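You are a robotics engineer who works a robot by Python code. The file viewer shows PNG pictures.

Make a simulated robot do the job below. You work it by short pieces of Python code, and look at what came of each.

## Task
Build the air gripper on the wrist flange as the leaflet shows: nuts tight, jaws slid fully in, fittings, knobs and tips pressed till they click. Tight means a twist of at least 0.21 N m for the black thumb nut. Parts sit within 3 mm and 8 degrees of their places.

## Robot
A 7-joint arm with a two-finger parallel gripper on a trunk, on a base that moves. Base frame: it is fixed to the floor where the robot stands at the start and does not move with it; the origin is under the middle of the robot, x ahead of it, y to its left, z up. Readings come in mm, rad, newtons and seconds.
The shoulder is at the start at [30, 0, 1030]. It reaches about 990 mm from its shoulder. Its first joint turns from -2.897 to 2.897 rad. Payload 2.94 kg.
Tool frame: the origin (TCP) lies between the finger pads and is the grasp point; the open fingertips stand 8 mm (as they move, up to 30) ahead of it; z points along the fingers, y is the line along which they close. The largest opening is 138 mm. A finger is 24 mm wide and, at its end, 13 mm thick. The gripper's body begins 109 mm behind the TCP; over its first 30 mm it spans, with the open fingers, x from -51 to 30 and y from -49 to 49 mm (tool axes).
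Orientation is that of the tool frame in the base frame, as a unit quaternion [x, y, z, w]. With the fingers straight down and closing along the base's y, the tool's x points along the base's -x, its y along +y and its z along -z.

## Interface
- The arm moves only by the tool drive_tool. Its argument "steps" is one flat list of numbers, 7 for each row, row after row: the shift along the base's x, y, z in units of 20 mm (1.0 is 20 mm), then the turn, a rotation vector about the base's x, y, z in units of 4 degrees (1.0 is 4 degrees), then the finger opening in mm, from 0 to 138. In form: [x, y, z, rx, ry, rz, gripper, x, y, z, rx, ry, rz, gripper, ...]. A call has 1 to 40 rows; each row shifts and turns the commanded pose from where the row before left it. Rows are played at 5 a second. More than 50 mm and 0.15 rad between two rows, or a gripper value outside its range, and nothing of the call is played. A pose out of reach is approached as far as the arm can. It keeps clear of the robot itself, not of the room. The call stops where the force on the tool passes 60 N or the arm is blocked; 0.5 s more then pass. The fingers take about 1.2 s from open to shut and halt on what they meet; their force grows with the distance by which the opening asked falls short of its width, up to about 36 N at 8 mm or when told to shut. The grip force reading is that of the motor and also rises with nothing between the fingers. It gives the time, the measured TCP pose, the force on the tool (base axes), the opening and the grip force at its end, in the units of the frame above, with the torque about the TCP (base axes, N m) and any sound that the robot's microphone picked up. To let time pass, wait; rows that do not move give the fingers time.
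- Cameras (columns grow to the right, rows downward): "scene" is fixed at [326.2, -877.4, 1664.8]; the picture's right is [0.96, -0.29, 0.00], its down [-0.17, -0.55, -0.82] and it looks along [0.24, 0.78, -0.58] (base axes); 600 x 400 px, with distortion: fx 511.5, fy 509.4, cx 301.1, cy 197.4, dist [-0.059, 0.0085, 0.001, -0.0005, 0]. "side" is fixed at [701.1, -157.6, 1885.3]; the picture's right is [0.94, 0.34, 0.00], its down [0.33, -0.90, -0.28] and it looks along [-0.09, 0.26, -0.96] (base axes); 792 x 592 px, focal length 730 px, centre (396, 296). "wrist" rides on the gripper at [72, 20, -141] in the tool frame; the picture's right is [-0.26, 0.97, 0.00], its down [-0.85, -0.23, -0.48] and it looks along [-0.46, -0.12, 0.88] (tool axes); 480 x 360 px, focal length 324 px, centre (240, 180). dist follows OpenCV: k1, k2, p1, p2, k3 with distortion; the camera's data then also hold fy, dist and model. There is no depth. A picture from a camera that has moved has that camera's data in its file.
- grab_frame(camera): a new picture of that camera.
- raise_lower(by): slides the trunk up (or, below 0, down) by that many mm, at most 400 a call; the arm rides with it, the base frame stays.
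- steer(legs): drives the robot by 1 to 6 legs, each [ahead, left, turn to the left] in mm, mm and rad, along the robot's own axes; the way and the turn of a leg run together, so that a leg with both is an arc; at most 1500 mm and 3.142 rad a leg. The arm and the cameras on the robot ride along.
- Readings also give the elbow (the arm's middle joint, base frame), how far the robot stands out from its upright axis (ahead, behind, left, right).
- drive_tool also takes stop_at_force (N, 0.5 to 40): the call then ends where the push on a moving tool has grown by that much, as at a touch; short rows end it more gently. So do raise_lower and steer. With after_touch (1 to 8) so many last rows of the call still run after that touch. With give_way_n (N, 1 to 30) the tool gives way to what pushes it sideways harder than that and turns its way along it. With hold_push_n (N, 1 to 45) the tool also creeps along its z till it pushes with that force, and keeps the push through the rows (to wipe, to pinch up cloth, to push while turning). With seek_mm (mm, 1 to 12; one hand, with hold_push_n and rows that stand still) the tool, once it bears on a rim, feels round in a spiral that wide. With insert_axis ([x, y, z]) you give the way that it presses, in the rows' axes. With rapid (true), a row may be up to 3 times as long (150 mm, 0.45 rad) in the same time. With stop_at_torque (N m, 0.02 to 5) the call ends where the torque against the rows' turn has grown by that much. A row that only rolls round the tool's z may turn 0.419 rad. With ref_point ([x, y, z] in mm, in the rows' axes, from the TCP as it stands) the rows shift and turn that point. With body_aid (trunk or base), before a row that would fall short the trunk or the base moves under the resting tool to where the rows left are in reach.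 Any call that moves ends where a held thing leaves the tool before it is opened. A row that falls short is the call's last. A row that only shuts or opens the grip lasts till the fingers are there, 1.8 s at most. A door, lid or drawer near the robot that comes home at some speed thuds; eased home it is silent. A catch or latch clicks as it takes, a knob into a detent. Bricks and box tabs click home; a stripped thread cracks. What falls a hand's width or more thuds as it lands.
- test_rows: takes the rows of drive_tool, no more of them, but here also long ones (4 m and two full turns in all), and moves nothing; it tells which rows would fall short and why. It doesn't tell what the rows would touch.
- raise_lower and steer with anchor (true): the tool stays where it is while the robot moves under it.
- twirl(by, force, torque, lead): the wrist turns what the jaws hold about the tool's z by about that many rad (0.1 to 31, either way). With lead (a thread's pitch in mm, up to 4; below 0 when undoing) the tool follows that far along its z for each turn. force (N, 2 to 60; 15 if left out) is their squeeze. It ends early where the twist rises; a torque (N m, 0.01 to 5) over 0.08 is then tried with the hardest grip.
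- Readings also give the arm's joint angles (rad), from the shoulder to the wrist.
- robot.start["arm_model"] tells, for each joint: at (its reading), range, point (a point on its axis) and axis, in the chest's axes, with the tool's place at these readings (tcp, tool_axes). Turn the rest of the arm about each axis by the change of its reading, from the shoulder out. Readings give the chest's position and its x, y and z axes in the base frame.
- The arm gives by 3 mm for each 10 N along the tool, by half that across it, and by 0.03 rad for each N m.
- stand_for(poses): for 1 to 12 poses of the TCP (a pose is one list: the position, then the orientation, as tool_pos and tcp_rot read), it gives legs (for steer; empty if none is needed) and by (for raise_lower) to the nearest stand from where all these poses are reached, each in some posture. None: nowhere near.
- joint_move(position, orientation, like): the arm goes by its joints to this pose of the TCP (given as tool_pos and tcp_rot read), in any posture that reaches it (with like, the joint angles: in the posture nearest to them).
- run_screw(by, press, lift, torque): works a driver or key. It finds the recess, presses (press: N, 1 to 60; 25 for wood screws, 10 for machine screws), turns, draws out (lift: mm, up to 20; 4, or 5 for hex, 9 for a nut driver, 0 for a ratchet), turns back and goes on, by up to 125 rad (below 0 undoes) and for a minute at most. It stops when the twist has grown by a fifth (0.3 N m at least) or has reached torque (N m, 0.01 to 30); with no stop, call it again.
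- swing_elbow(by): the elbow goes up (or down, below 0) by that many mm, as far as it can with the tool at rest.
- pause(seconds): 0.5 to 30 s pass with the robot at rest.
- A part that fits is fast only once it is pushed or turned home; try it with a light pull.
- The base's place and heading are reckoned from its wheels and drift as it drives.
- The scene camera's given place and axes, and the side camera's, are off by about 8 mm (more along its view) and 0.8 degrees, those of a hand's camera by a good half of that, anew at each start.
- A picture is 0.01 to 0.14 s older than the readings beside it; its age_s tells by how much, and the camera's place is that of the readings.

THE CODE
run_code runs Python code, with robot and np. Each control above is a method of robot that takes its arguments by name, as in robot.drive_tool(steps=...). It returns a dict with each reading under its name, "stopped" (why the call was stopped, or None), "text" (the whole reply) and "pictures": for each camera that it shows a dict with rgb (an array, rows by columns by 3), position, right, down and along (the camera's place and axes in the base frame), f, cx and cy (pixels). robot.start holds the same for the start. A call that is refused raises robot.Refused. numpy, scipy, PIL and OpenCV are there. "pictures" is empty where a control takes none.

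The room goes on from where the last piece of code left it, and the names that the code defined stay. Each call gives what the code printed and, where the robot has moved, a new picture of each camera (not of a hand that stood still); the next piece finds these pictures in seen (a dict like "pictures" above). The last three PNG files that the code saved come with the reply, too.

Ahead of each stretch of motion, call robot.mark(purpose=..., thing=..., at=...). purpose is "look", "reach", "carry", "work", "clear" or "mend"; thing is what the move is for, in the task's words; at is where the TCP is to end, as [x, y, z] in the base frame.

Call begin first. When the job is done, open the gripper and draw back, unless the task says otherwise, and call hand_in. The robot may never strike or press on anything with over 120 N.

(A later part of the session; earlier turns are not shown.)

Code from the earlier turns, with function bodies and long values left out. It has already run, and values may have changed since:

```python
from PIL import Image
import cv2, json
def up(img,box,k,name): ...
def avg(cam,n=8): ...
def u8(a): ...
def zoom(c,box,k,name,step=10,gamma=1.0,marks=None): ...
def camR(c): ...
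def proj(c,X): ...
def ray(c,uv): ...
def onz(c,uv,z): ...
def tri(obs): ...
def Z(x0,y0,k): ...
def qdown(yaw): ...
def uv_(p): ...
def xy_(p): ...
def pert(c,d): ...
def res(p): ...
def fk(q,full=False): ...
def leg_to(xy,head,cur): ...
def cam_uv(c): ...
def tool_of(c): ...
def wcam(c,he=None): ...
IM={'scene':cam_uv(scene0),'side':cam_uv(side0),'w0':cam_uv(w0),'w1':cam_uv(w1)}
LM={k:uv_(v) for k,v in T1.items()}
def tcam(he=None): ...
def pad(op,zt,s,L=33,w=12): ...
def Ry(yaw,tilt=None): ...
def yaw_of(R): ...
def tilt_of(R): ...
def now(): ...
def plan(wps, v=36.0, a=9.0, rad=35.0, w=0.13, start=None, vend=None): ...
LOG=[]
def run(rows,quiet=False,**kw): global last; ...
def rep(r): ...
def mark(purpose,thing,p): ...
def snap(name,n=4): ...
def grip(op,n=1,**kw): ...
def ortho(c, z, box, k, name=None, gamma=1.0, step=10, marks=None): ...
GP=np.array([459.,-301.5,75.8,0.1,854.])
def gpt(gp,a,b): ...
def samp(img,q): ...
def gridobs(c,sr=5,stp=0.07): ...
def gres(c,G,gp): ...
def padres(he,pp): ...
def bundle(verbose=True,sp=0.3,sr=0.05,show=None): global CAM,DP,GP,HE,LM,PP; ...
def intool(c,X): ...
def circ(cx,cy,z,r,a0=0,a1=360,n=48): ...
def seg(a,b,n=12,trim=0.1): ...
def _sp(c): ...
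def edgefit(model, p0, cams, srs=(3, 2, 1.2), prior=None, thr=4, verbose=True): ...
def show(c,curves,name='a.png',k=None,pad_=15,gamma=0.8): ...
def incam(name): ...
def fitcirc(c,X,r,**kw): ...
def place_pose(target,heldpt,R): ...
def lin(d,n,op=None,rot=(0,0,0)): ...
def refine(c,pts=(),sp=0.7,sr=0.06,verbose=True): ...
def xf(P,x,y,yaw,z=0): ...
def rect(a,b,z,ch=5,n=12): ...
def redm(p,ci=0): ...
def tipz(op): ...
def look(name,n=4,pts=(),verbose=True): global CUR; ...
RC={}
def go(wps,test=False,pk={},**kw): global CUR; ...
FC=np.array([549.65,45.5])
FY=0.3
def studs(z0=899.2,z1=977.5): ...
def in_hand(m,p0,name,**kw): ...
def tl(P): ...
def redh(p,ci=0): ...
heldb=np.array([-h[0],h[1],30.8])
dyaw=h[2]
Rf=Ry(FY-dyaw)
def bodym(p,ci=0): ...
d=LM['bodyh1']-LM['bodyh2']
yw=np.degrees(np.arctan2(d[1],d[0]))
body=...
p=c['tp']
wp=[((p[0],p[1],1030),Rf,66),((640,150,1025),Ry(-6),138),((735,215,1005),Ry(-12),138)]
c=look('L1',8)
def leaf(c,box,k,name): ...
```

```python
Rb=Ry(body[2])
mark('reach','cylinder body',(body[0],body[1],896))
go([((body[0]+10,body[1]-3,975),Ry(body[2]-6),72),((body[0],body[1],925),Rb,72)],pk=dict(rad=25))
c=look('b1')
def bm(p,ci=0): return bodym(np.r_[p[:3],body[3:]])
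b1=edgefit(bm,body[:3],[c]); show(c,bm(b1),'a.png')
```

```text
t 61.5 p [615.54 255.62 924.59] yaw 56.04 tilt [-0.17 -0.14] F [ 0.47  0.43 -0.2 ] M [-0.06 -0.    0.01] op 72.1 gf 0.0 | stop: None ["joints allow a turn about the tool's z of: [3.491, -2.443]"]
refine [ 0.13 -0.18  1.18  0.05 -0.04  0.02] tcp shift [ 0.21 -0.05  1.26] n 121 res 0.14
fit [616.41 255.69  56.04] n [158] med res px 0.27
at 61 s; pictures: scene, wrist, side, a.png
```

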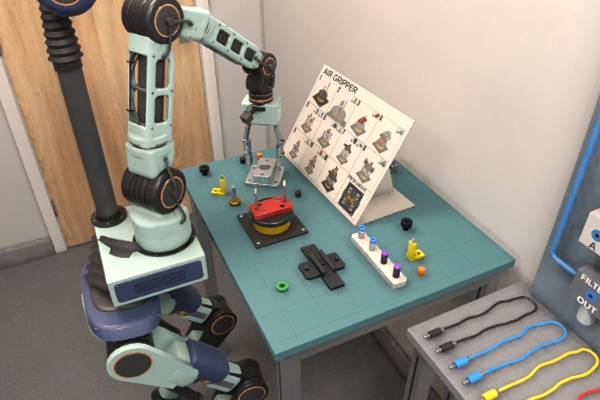

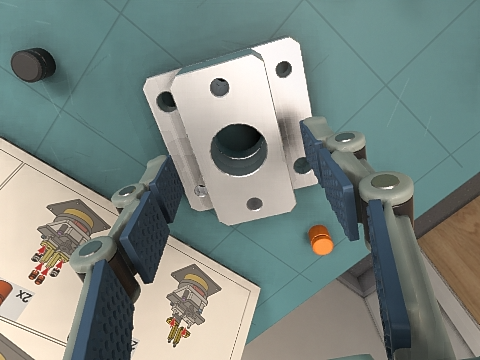

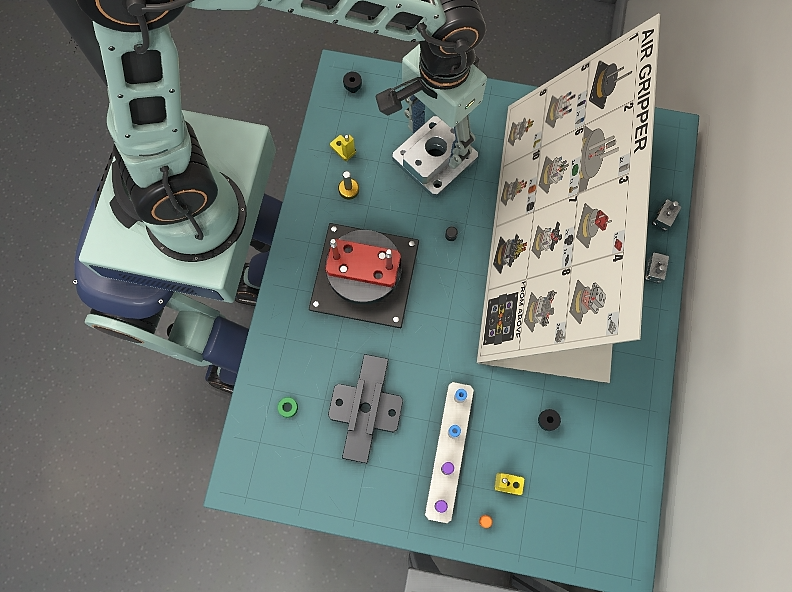

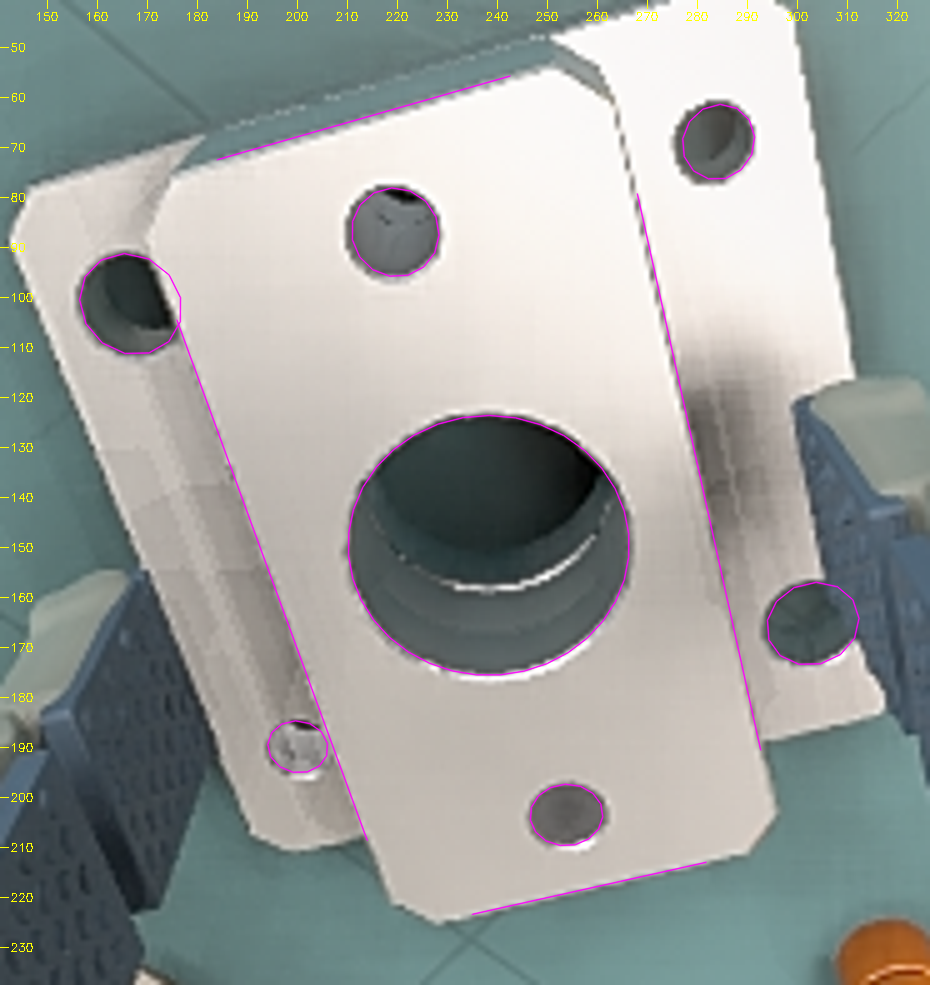

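```python
Rb=Ry(b1[2]+.1)
go([((b1[0],b1[1]+.1,895),Rb,66)],quiet=True); grip(0)
c=look('b2')
b2=edgefit(bm,b1,[c]); heldb=intool(c,[b2[0],b2[1],GP[4]]); dyaw=b2[2]-yaw_of(c['tR']); print(heldb,dyaw,tilt_of(c['tR']))
Rf=Ry(FY-dyaw); tg=place_pose([FC[0],FC[1],983],heldb,Rf); p=c['tp']
wp=[((p[0],p[1],1000),Rb,0),((575,150,1050),Ry(20),0),((tg[0],tg[1],1052),Rf,0),(tg,Rf,0)]
mark('carry','cylinder body',(tg[0],tg[1],958))
go(wp,pk=dict(rad=30))
c=look('b3')
def bodyh(p,ci=0): return [tl(q) for q in bodym(np.r_[p[:3],hz,body[4:8],hz-body[3]+body[8],body[9:]])]
hz=-heldb[2]+body[3]-GP[4]
h=in_hand(bodyh,[-heldb[0],heldb[1],dyaw],'b3'); h2=in_hand(bodyh,[-heldb[0],heldb[1],dyaw],'b2')
show(c,[q@c['tR'].T+c['tp'] for q in bodyh(h)]+studs(),'a.png')
heldb=np.array([-h[0],h[1],heldb[2]]); dyaw=h[2]
print('body foot',c['tp']+c['tR']@heldb,yaw_of(c['tR'])+dyaw,tilt_of(c['tR']))
```

```text
t 64.1 p [615.97 255.65 893.96] yaw 56.38 tilt [-0.    0.14] F [ 0.91 -0.64  0.4 ] M [-0.07  0.24 -0.02] op 52.0 gf 35.5 | stop: None ['mean force: [-0.14, 0.08, 0.22]', "joints allow a turn about the tool's z of: [3.665, -2.618]"]
refine [-0.13 -0.53 -0.02  0.05 -0.06  0.05] tcp shift [-0.03 -0.36  0.08] n 115 res 0.16
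fit [616.33 255.68  56.5 ] n [150] med res px 0.29
[-0.54 -0.19 44.67] 0.06806105226081627 [0.05 0.08]
t 67.8 p [ 549.24   45.59 1027.13] yaw 0.13 tilt [0.06 0.28] F [ 1.35  0.2  -5.9 ] M [ 0.01 -0.01 -0.01] op 52.0 gf 35.1 | stop: None ["joints allow a turn about the tool's z of: [1.571, -4.189]"]
refine [ 0.24 -0.22  0.24 -0.   -0.03  0.  ] tcp shift [ 0.31 -0.23  0.27] n 266 res 0.08
fit [ 0.5  -0.14  0.01] n [141] med res px 0.29
fit [ 0.54 -0.13  0.15] n [150] med res px 0.28
body foot [549.86  45.27 982.73] 0.13764134191024338 [0.06 0.25]
at 68 s; pictures: scene, wrist, side, a.png
```

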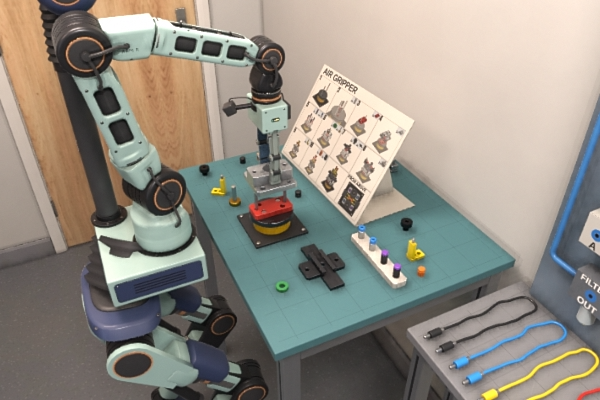

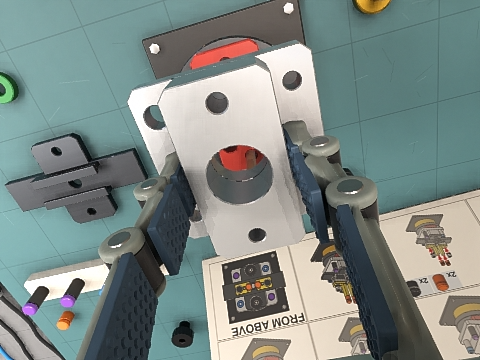

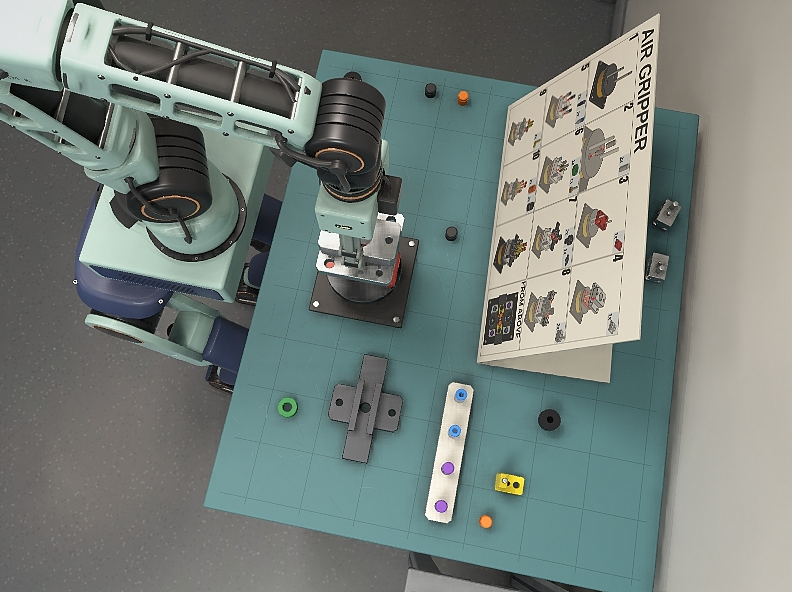

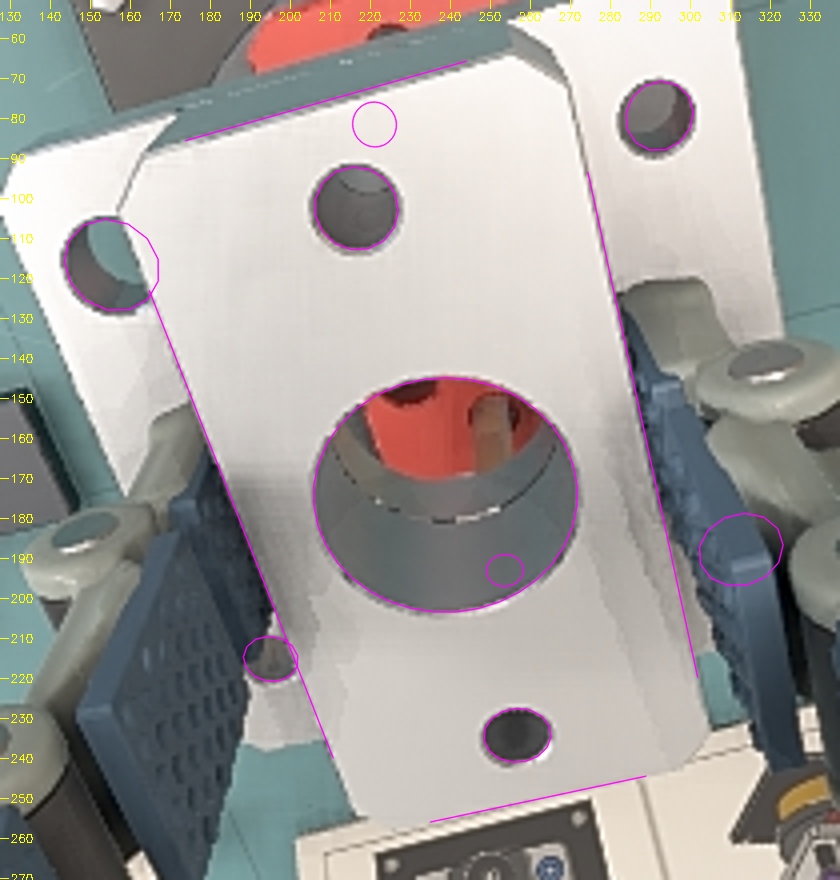

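```python
rows=lin([-.1,.15,-3],1,rot=(0,0,0.1))+lin([0,0,-9],4)+lin([0,0,-52],11)+lin([0,0,-11],4)
run(rows,stop_at_force=10)
c=look('b4'); print('body foot',c['tp']+c['tR']@heldb,yaw_of(c['tR'])+dyaw,tilt_of(c['tR']))
```

```text
t 72.5 p [549.46  45.57 956.88] yaw 0.20 tilt [0.14 0.22] F [-0.22  0.54 -5.5 ] M [-0.01  0.02  0.01] op 52.0 gf 35.5 | stop: stopped in row 20: the force on the tool changed by as much as was asked; the commanded pose now lies on the row's line, as far along as the tool got ["joints allow a turn about the tool's z of: [1.396, -4.189]", "stopped in row 20: the force on the tool changed by as much as was asked; the commanded pose now lies on the row's line, as far along as the tool got"]
refine [-0.17 -0.26  1.16 -0.03 -0.01 -0.02] tcp shift [-0.16 -0.37  1.18] n 198 res 0.09
body foot [549.65  45.14 913.39] 0.18596996985650502 [0.11 0.21]
at 72 s; pictures: scene, wrist, side
```

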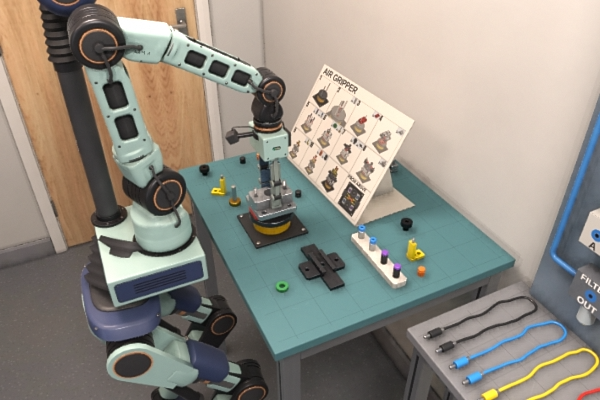

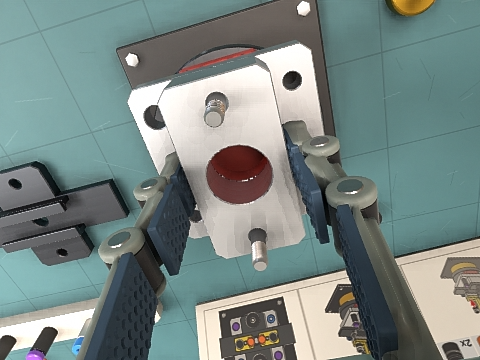

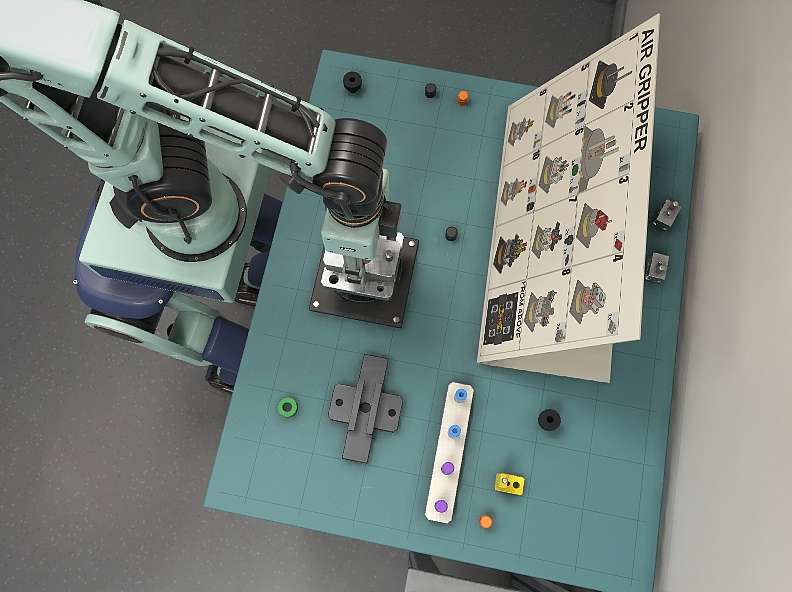

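```python
for k in('blue1','blue2','pur1','pur2'): print(k,LM[k])
zoom(RC['r3'],(0,255,120,350),9,'a.png'); zoom(CAM['w3'],(205,255,325,360),9,'b.png'); zoom(CAM['w1'],(190,180,330,250),9,'c.png')
```

```text
blue1 [ 720.02 -109.08  896.22]
blue2 [ 720.27 -158.85  896.04]
pur1 [ 720.04 -208.7   896.16]
pur2 [ 720.02 -258.8   896.97]
at 72 s; pictures: a.png, b.png, c.png
```

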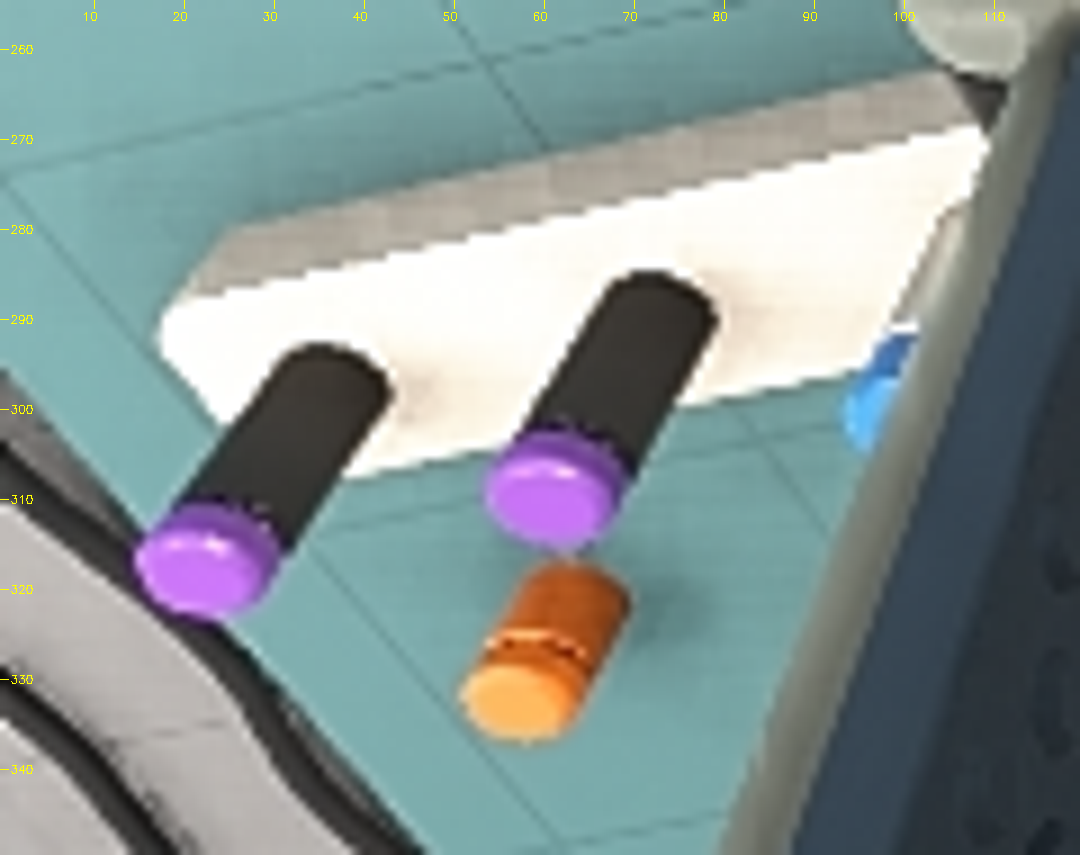

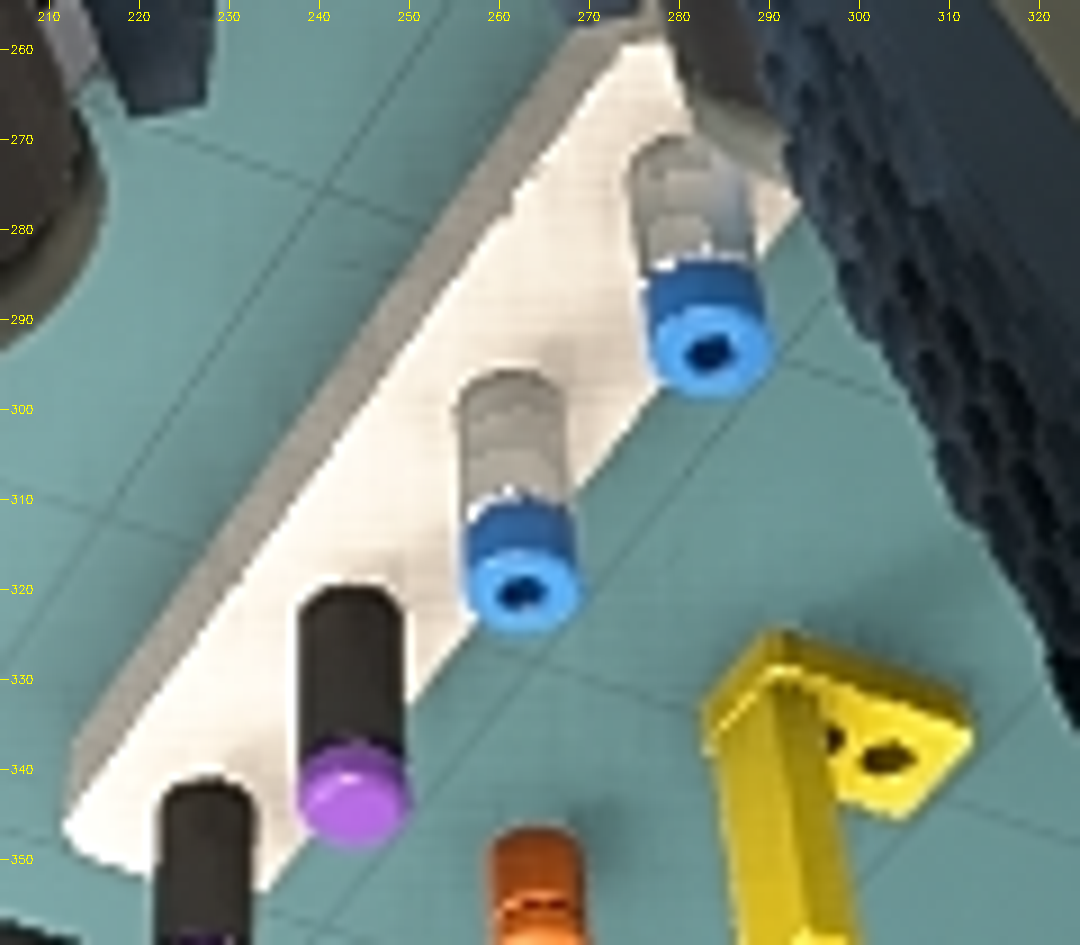

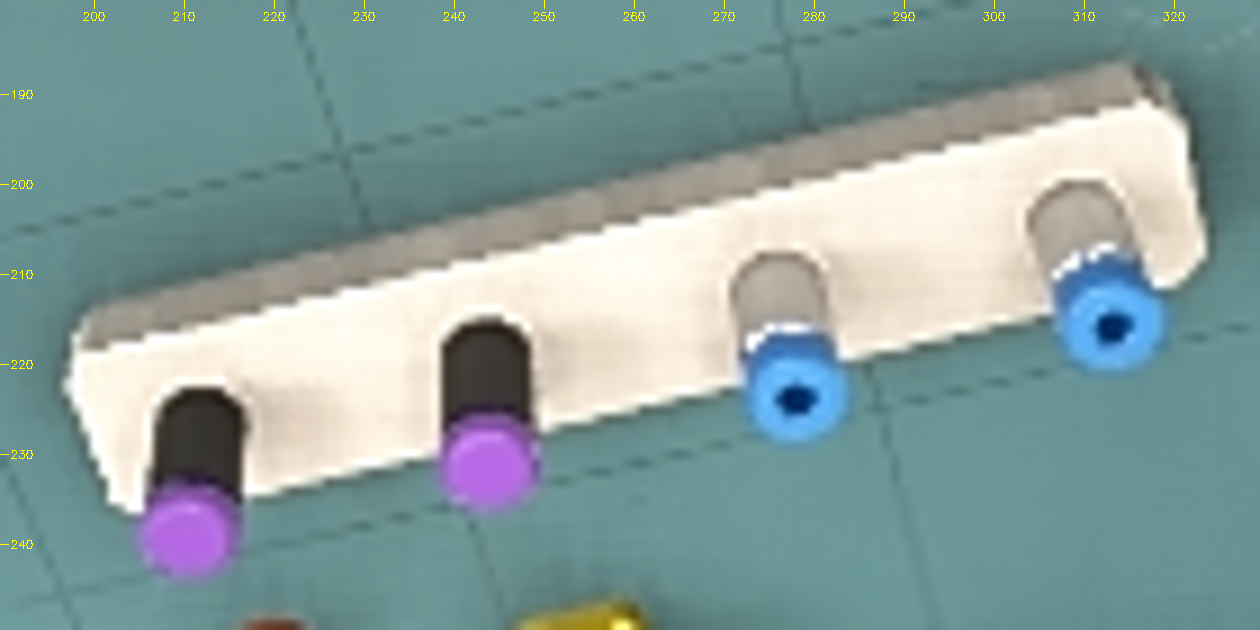

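```python
p=c['tp']; BC=(c['tp']+c['tR']@heldb)[:2]
mark('clear','cylinder body',(p[0],p[1],1025))
grip(66,quiet=True)
R9=Ry(90); f=LM['pur1']; tg=place_pose(f,[3.5,0,0],R9)
mark('reach','purple fitting',(tg[0],tg[1],910))
go([((p[0],p[1],1030),Rf,66),((660,-130,1010),Ry(60),34),((tg[0],tg[1],985),R9,34),((tg[0],tg[1],940),R9,34)],pk=dict(rad=30))
c=look('f1')
def fitm(p,ci=0): return [circ(p[0],p[1],p[2]-.8,p[3])]
fa=edgefit(fitm,[*f,8],[c,RC['r3'],CAM['w1'],CAM['w3']])
show(c,fitm(fa)+[circ(fa[0],fa[1],863,7.5)],'a.png',pad_=40)
```

```text
t 77.4 p [ 720.25 -205.23  940.04] yaw 90.00 tilt [0.45 0.08] F [ 0.02 -0.51  0.1 ] M [-0.02 -0.03  0.02] op 34.2 gf 0.1 | stop: None ["joints allow a turn about the tool's z of: [5.934, -0.698]"]
refine [-0.87  0.38 -0.35 -0.01 -0.   -0.04] tcp shift [-0.8   0.35 -0.36] n 245 res 0.07
fit [ 720.48 -209.64  897.29    8.07] n [48, 46, 47, 48] med res px 0.33
at 77 s; pictures: scene, wrist, side, a.png
```

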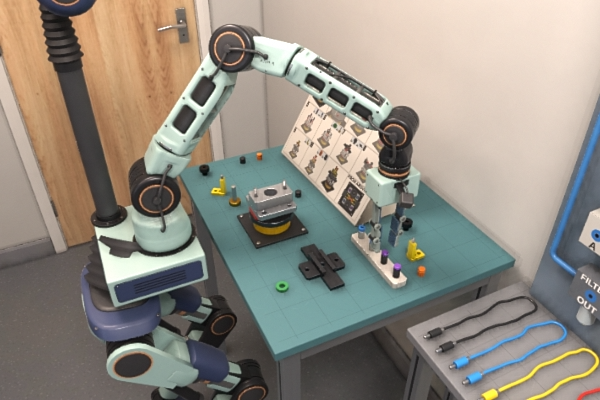

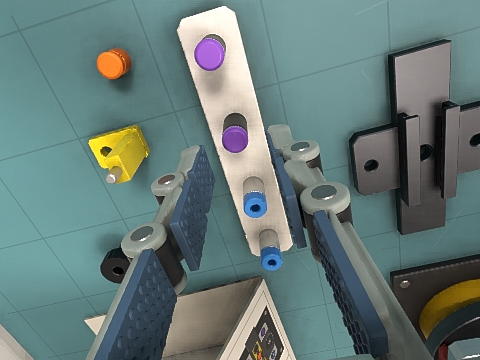

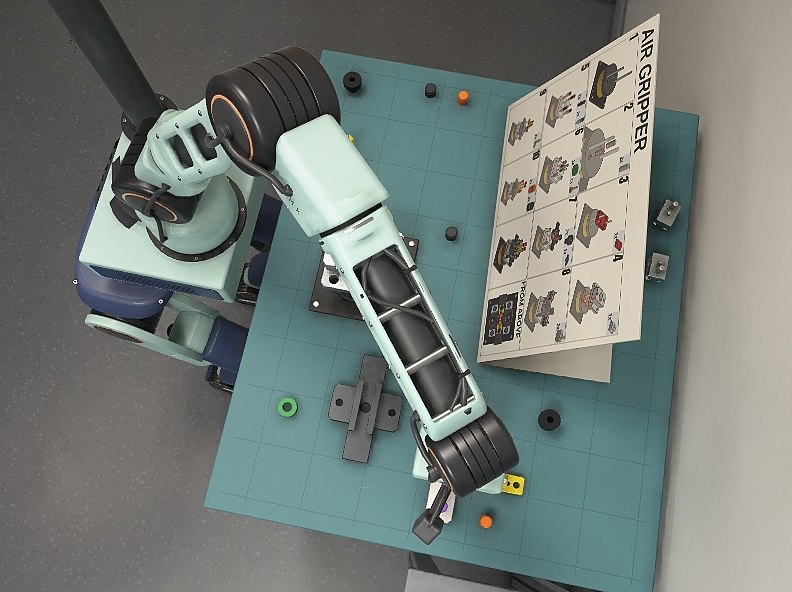

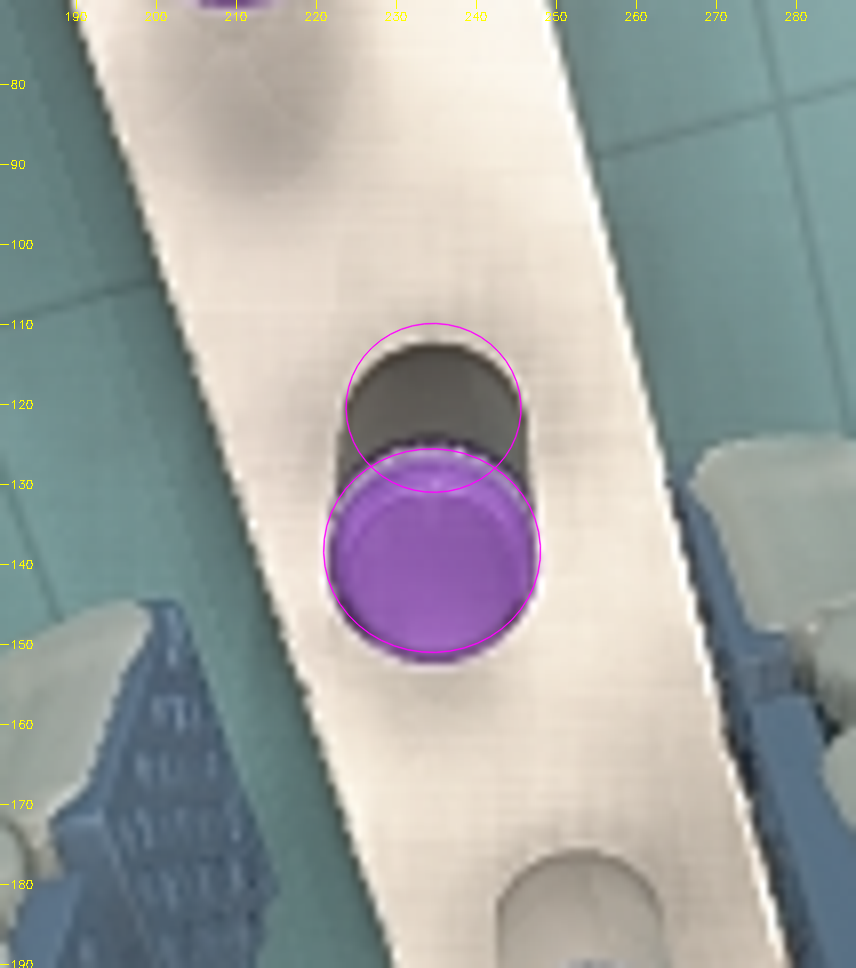

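```python
def sil(c,x,y,z0,z1,r,top=True,bot=True,sides=True,r0=None,n=16,up=1):
    r0=r if r0 is None else r0
    d=c['position'][:2]-[x,y]; a=np.degrees(np.arctan2(d[1],d[0])); h=np.degrees(np.arccos(min(r/np.linalg.norm(d),.99))); out=[]
    if top: out.append(circ(x,y,z1,r,a+h,a+360-h,n))
    if bot: out.append(circ(x,y,z0,r0,a-h,a+h,n))
    if sides:
        for s in(1,-1):
            t=np.radians(a+s*h); out.append(seg((x+r0*np.cos(t),y+r0*np.sin(t),z0),(x+r0*np.cos(t),y+r0*np.sin(t),z1),8,.2))
    return out
cs=[RC['f1'],CAM['w1'],CAM['w3'],RC['r3'],CAM['side']]
FIT={}
for k in('pur1','pur2','blue1','blue2'):
    cc=cs if k[0]=='p' else [cs[0],cs[1],cs[2],cs[4]]
    m=lambda p,ci:sil(cc[ci],p[0],p[1],p[4],p[2],p[3],r0=p[5])
    FIT[k]=edgefit(m,[*LM[k],7.7,865,7.5],cc)
show(c,sum([sil(c,p[0],p[1],p[4],p[2],p[3],r0=p[5]) for p in FIT.values()],[]),'a.png')
zoom(c,(340,30,480,240),6,'b.png',gamma=.6); zoom(c,(70,30,170,200),7,'c.png')
```

```text
fit [ 720.64 -208.59  897.19    7.7   865.96    7.82] n [48, 48, 47, 48, 48] med res px 0.10
fit [ 720.78 -258.47  897.02    7.91  866.      7.84] n [48, 47, 26, 48, 48] med res px 0.11
fit [ 720.21 -108.67  896.76    7.72  866.03    7.89] n [48, 48, 48, 48] med res px 0.12
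fit [ 720.51 -158.58  896.57    7.86  865.95    7.91] n [48, 48, 48, 47] med res px 0.10
at 77 s; pictures: a.png, b.png, c.png
```

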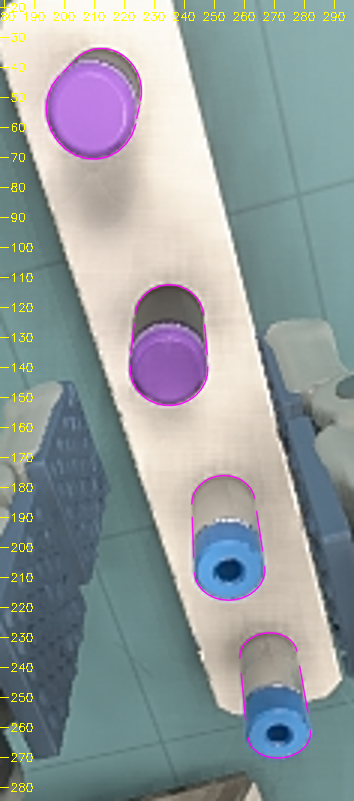

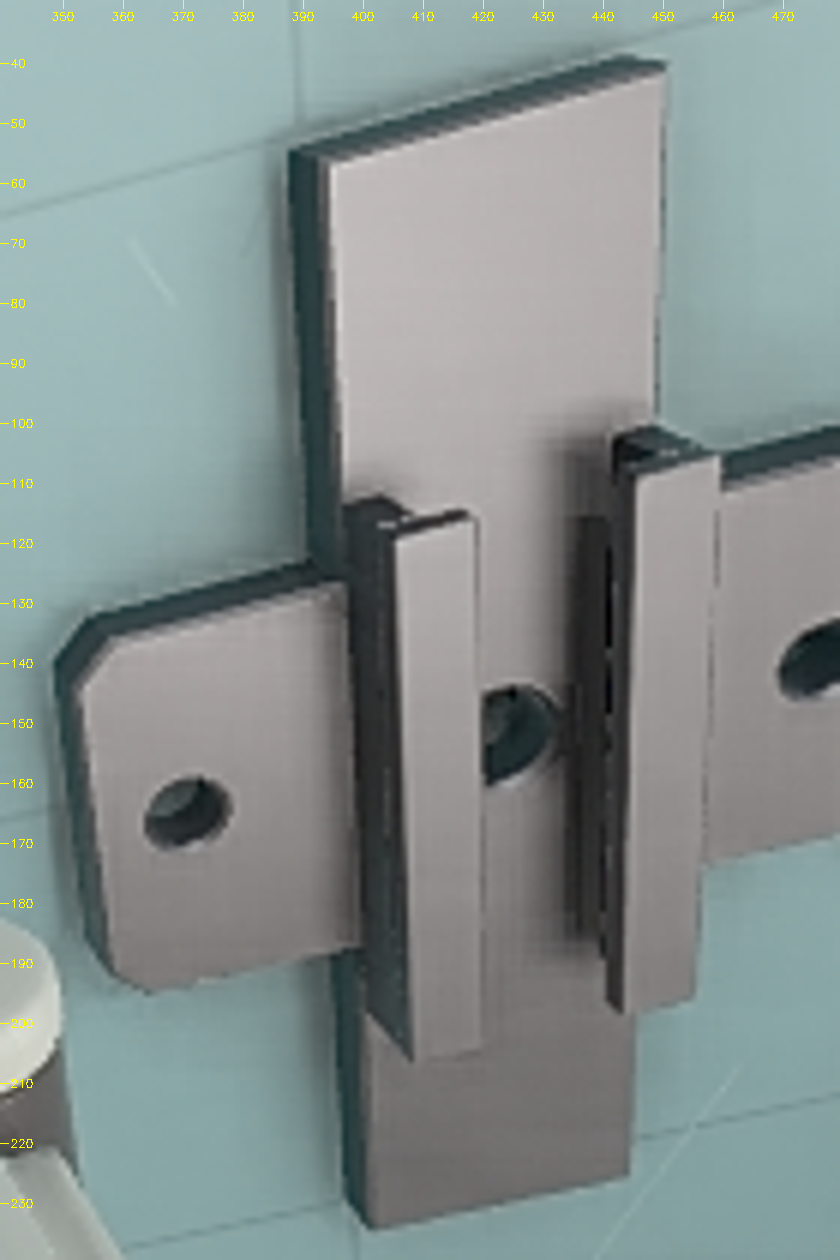

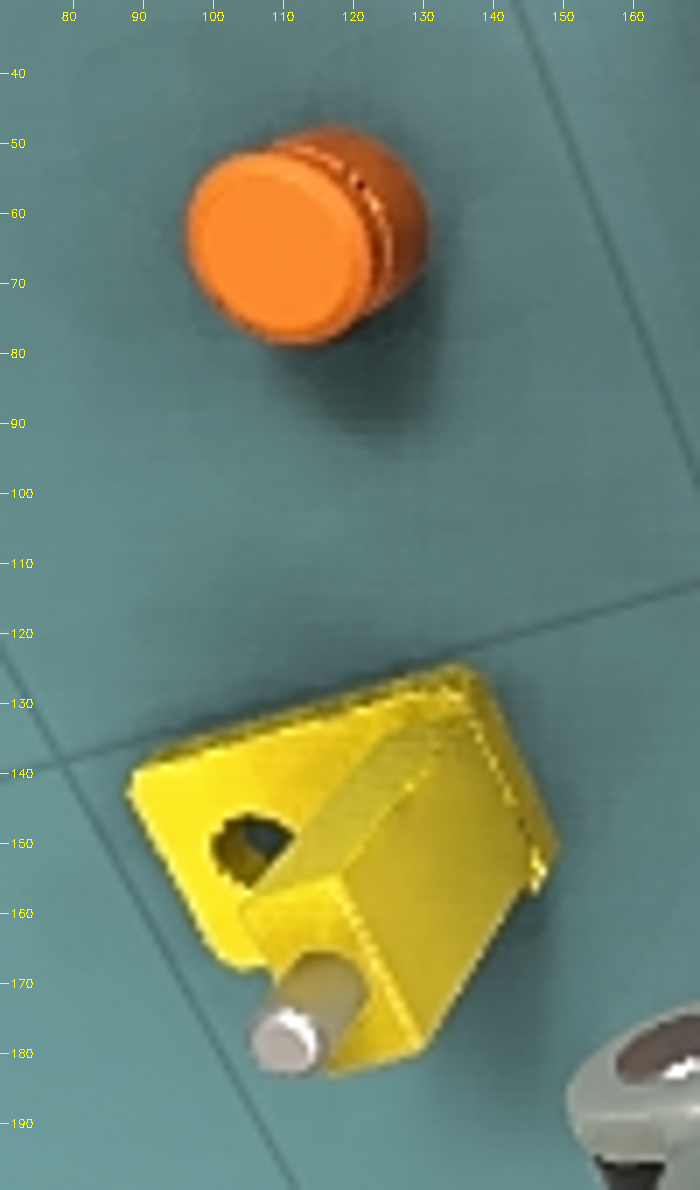

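```python
def port(su,sv): return xf(np.array([33.04*su,37.37*sv,0]),BC[0],BC[1],BY,926.6)
BY=0.2
def pick_fit(k,xo,nm):
    global heldb,heldt
    f=FIT[k]; tg=place_pose([f[0],f[1],0],[xo,0,0],R9); tg[2]=911
    go([(tg,R9,28)],quiet=True); grip(0)
    c=look(nm)
    g=edgefit(lambda p,ci:sil(c,p[0],p[1],f[4],f[2],f[3],r0=f[5],sides=False),f[:2],[c])
    heldb=intool(c,[g[0],g[1],866]); heldt=intool(c,[g[0],g[1],f[2]]); print('held',heldb,heldt,tilt_of(c['tR']))
    return c
c=pick_fit('pur1',3.5,'f2')
P=port(1,1); tg=place_pose(P+[0,1.5,27],heldb,R9); p=c['tp']
mark('carry','purple fitting',(tg[0],tg[1],972))
go([((p[0],p[1],985),R9,0),((630,-20,1055),R9,0),((tg[0],tg[1],1058),R9,0),(tg,R9,0)],pk=dict(rad=30))
c=look('f3')
def bm2(p,ci=0): return bodym(np.r_[p[:3],952.7,body[4:8],926.6,body[9:]])
bb=edgefit(bm2,[*BC,BY],[c])
b=c['tp']+c['tR']@heldb; t=c['tp']+c['tR']@heldt; print('shoulder',b,'port',P)
show(c,bm2(bb)+sil(c,b[0],b[1],b[2],t[2],7.8),'a.png')
```

```text
t 79.3 p [ 719.1  -204.05  911.09] yaw 89.91 tilt [-0.19 -0.06] F [-0.05  0.31 -0.3 ] M [-0.01 -0.01  0.02] op 16.3 gf 35.4 | stop: None ['mean force: [-0.06, -0.13, -0.02]', "joints allow a turn about the tool's z of: [5.934, -0.698]"]
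refine [ 1.77 -0.33 -0.38 -0.04 -0.01  0.03] tcp shift [ 1.75 -0.41 -0.42] n 183 res 0.07
fit [ 720.66 -208.26] n [31] med res px 0.21
held [ 3.62  0.24 44.68] [ 3.75  0.2  13.5 ] [-0.23 -0.07]
t 83.1 p [582.33  86.24 997.97] yaw 89.92 tilt [-0.02  0.01] F [-0.37 -0.45 -0.4 ] M [-0.01  0.03  0.03] op 16.3 gf 35.8 | stop: None ["joints allow a turn about the tool's z of: [2.269, -2.793]"]
refine [ 1.12  0.97  0.2  -0.06 -0.04 -0.02] tcp shift [1.25 0.81 0.13] n 247 res 0.11
fit [550.01  45.2    0.3 ] n [123] med res px 0.40
shoulder [583.35  83.36 953.42] port [582.56  82.63 926.6 ]
at 83 s; pictures: scene, wrist, side, a.png
```

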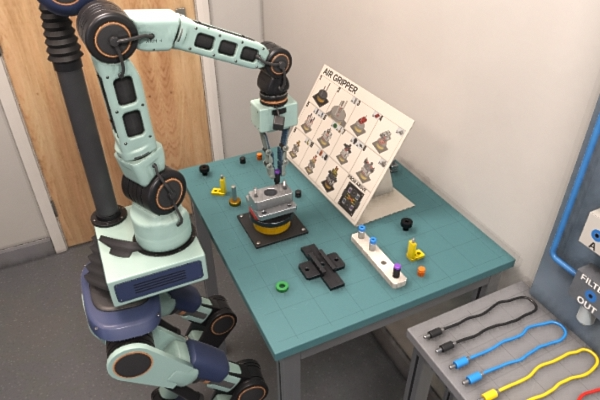

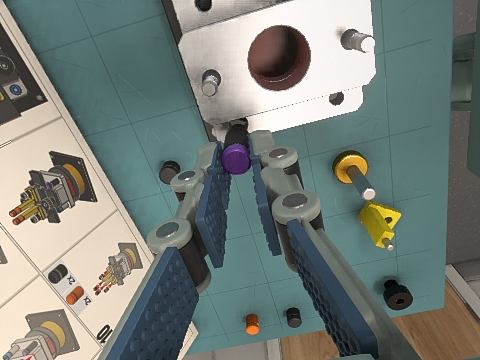

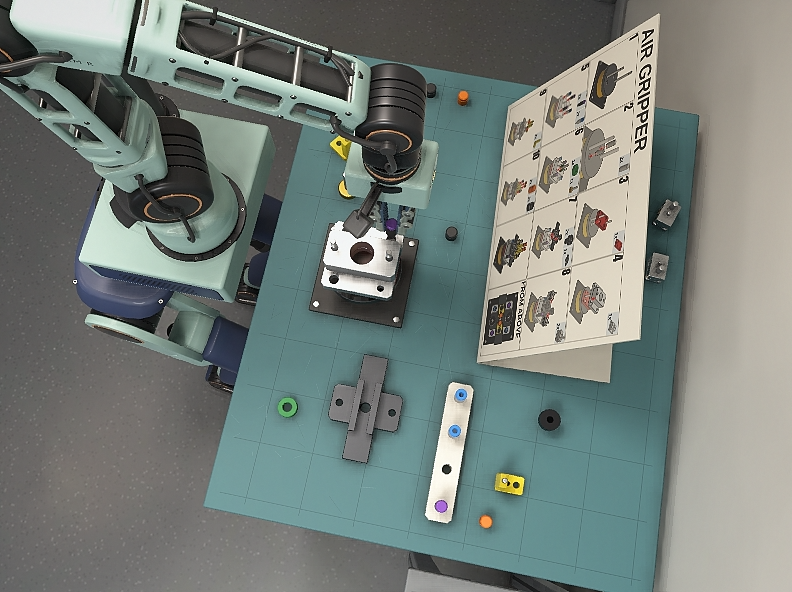

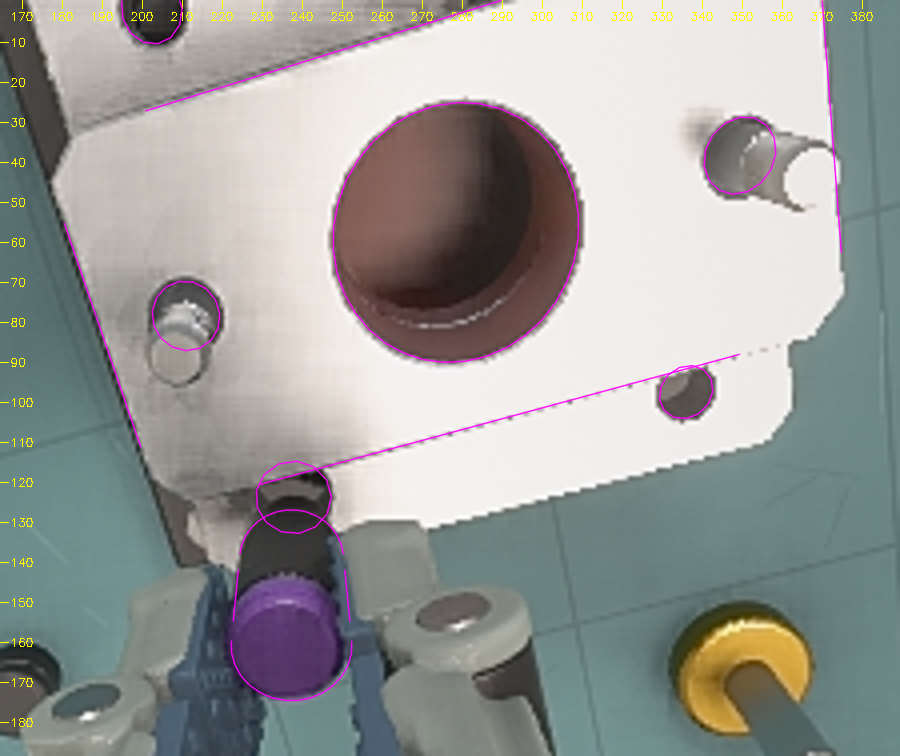

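```python
BC=bb[:2].copy(); BY=bb[2]; P=port(1,1); e=P-b; print(e)
zoom(c,(215,105,265,180),12,'b.png',gamma=.6,step=5)
run(lin([e[0]*.8,e[1]*.8,-5],2)+lin([0,0,-24],9),stop_at_force=8)
c=look('f4'); b=c['tp']+c['tR']@heldb; print('shoulder',b,'port',P)
```

```text
[ -0.5   -0.62 -26.82]
t 86.2 p [582.06  86.45 972.33] yaw 90.00 tilt [-0.03  0.09] F [ 0.69 -0.1   0.5 ] M [-0.03  0.    0.  ] op 16.3 gf 35.9 | stop: stopped in row 11: the force on the tool changed by as much as was asked; the commanded pose now lies on the row's line, as far along as the tool got ["joints allow a turn about the tool's z of: [2.094, -1.571]", "stopped in row 11: the force on the tool changed by as much as was asked; the commanded pose now lies on the row's line, as far along as the tool got"]
refine [ 0.08  0.42  0.75 -0.1  -0.09 -0.06] tcp shift [0.37 0.17 0.66] n 237 res 0.14
shoulder [582.18  82.89 928.32] port [582.86  82.74 926.6 ]
at 86 s; pictures: scene, wrist, side, b.png
```

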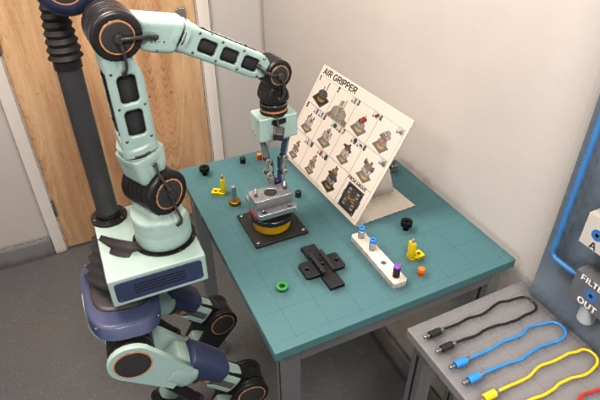

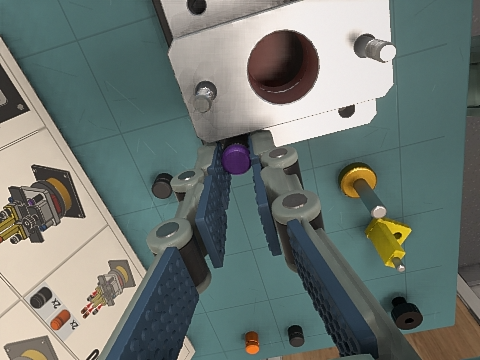

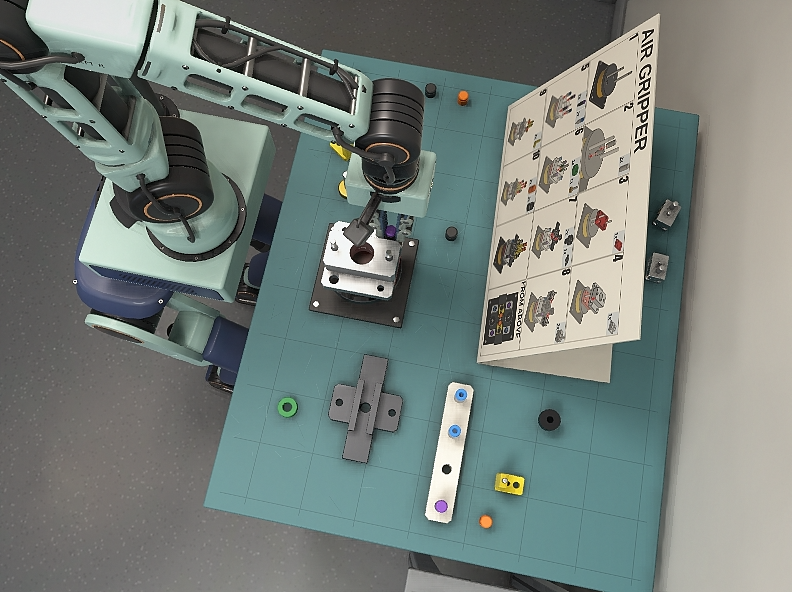

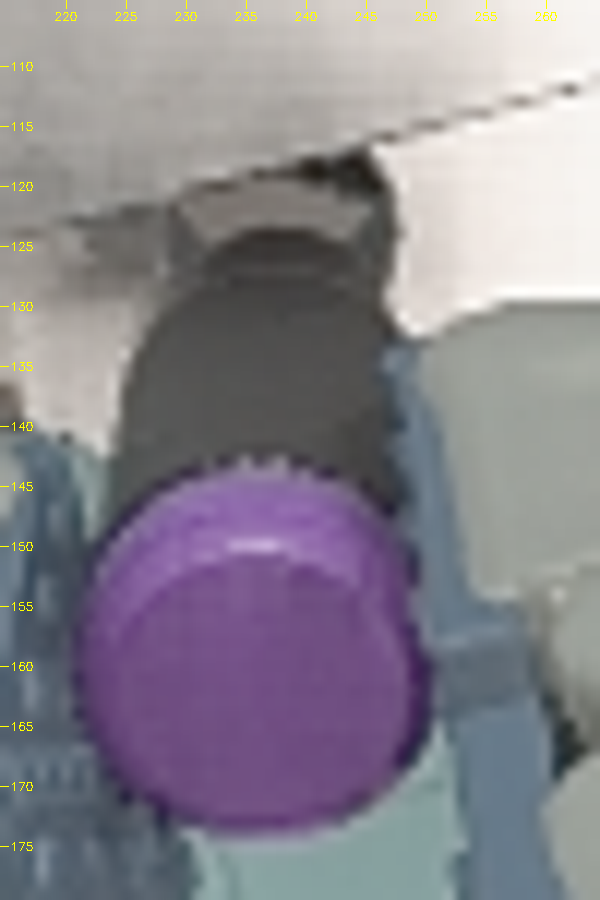

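```python
run(lin([0.3,0,-8],5)+lin([0,0,0],2),stop_at_force=28); print(last['text'])
c=look('f5'); b=c['tp']+c['tR']@heldb; print('shoulder',b,'port',P)
```

```text
t 87.8 p [582.24  86.76 971.95] yaw 89.95 tilt [-0.09  0.12] F [-4.93  0.85 22.4 ] M [-0.06  0.13 -0.05] op 16.3 gf 36.2 | stop: None ['mean force: [-4.09, 0.49, 21.58]', "joints allow a turn about the tool's z of: [2.269, -1.571]"]
time_s: 87.8
tool_pos: [562.9, 173.3, 971.7]
tcp_rot: [0.758, -0.652, 0.0, 0.001]
wrist_force: [-5.0, 0.1, 22.4]
mean force: [-4.09, 0.49, 21.58]
moment: [-0.08, 0.12, -0.05]
opening: 16.3
gripper_force: 36.2
joint angles: [-0.469, -0.168, -0.394, 2.253, -0.075, 1.047, -1.456]
elbow: [256.6, 96.4, 1390.9]
joints allow a turn about the tool's z of: [2.269, -1.571]
trunk travel left (down, up): [-250.0, 203.0]
robot x, y, heading: [240.8, 118.8, 0.149]
stands out: [374.0, 283.0, 283.0, 283.0]
chest position: [240.6, 115.8, 1029.3]
chest axes: [[0.9891, 0.1474, 0.0016], [-0.1474, 0.9891, -0.0001], [-0.0016, -0.0001, 1.0]]
refine [ 0.03  0.37  0.75 -0.1  -0.09 -0.06] tcp shift [0.32 0.11 0.65] n 237 res 0.13
shoulder [582.29  83.1  927.93] port [582.86  82.74 926.6 ]
at 88 s; pictures: scene, wrist, side
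```

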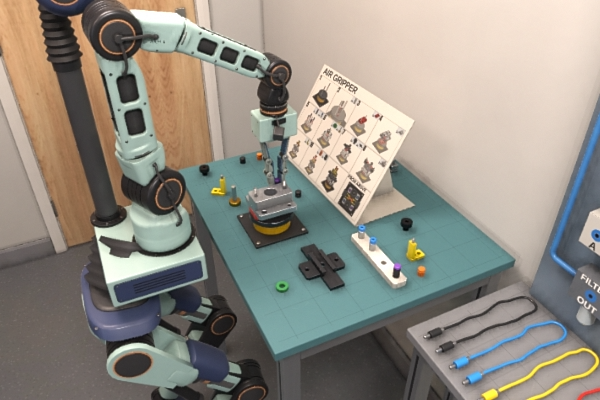

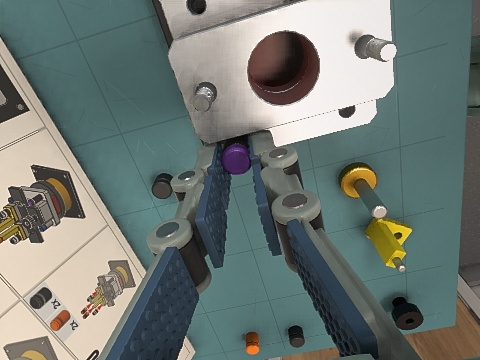

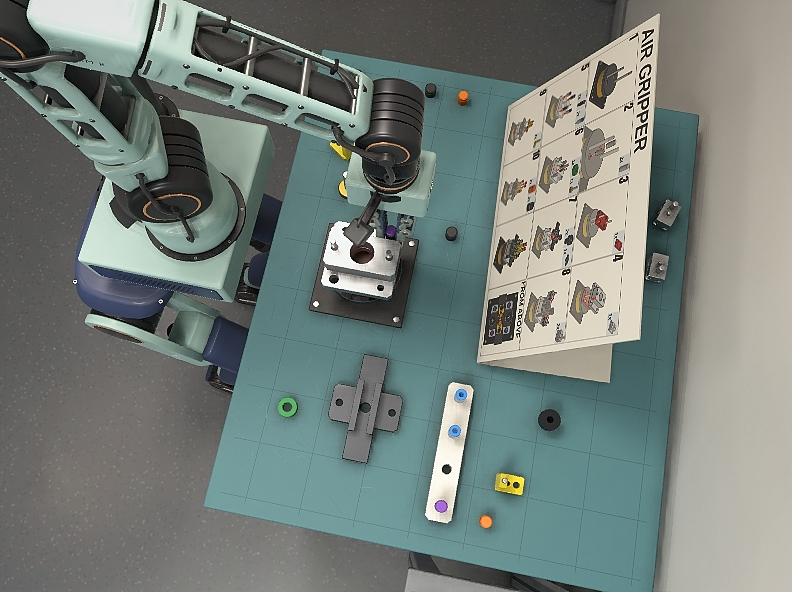

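```python
print(LOG[-2])
ims=[]
for nm in('f3','f4','f5'):
    ims.append(zoom(IM[nm],(205,110,275,185),7,None,gamma=.6,step=10))
Image.fromarray(np.hstack(ims)).save('a.png')
sc=avg('scene',6); zoom(sc,(235,165,315,240),12,'b.png')
```

```text
time_s: 86.2
tool_pos: [562.8, 173.0, 972.1]
tcp_rot: [0.758, -0.652, -0.001, 0.0]
wrist_force: [0.7, 0.0, 0.5]
moment: [-0.03, 0.0, 0.0]
opening: 16.3
gripper_force: 35.9
joint angles: [-0.469, -0.175, -0.394, 2.257, -0.077, 1.049, -1.454]
elbow: [256.0, 90.1, 1392.6]
joints allow a turn about the tool's z of: [2.094, -1.571]
trunk travel left (down, up): [-250.0, 203.0]
robot x, y, heading: [240.9, 118.8, 0.149]
stands out: [374.0, 283.0, 283.0, 283.0]
chest position: [242.9, 116.7, 1029.3]
chest axes: [[0.9891, 0.1474, 0.0], [-0.1474, 0.9891, 0.0], [0.0, 0.0, 1.0]]
stopped in row 11: the force on the tool changed by as much as was asked; the commanded pose now lies on the row's line, as far along as the tool got
at 88 s; pictures: a.png, b.png
```

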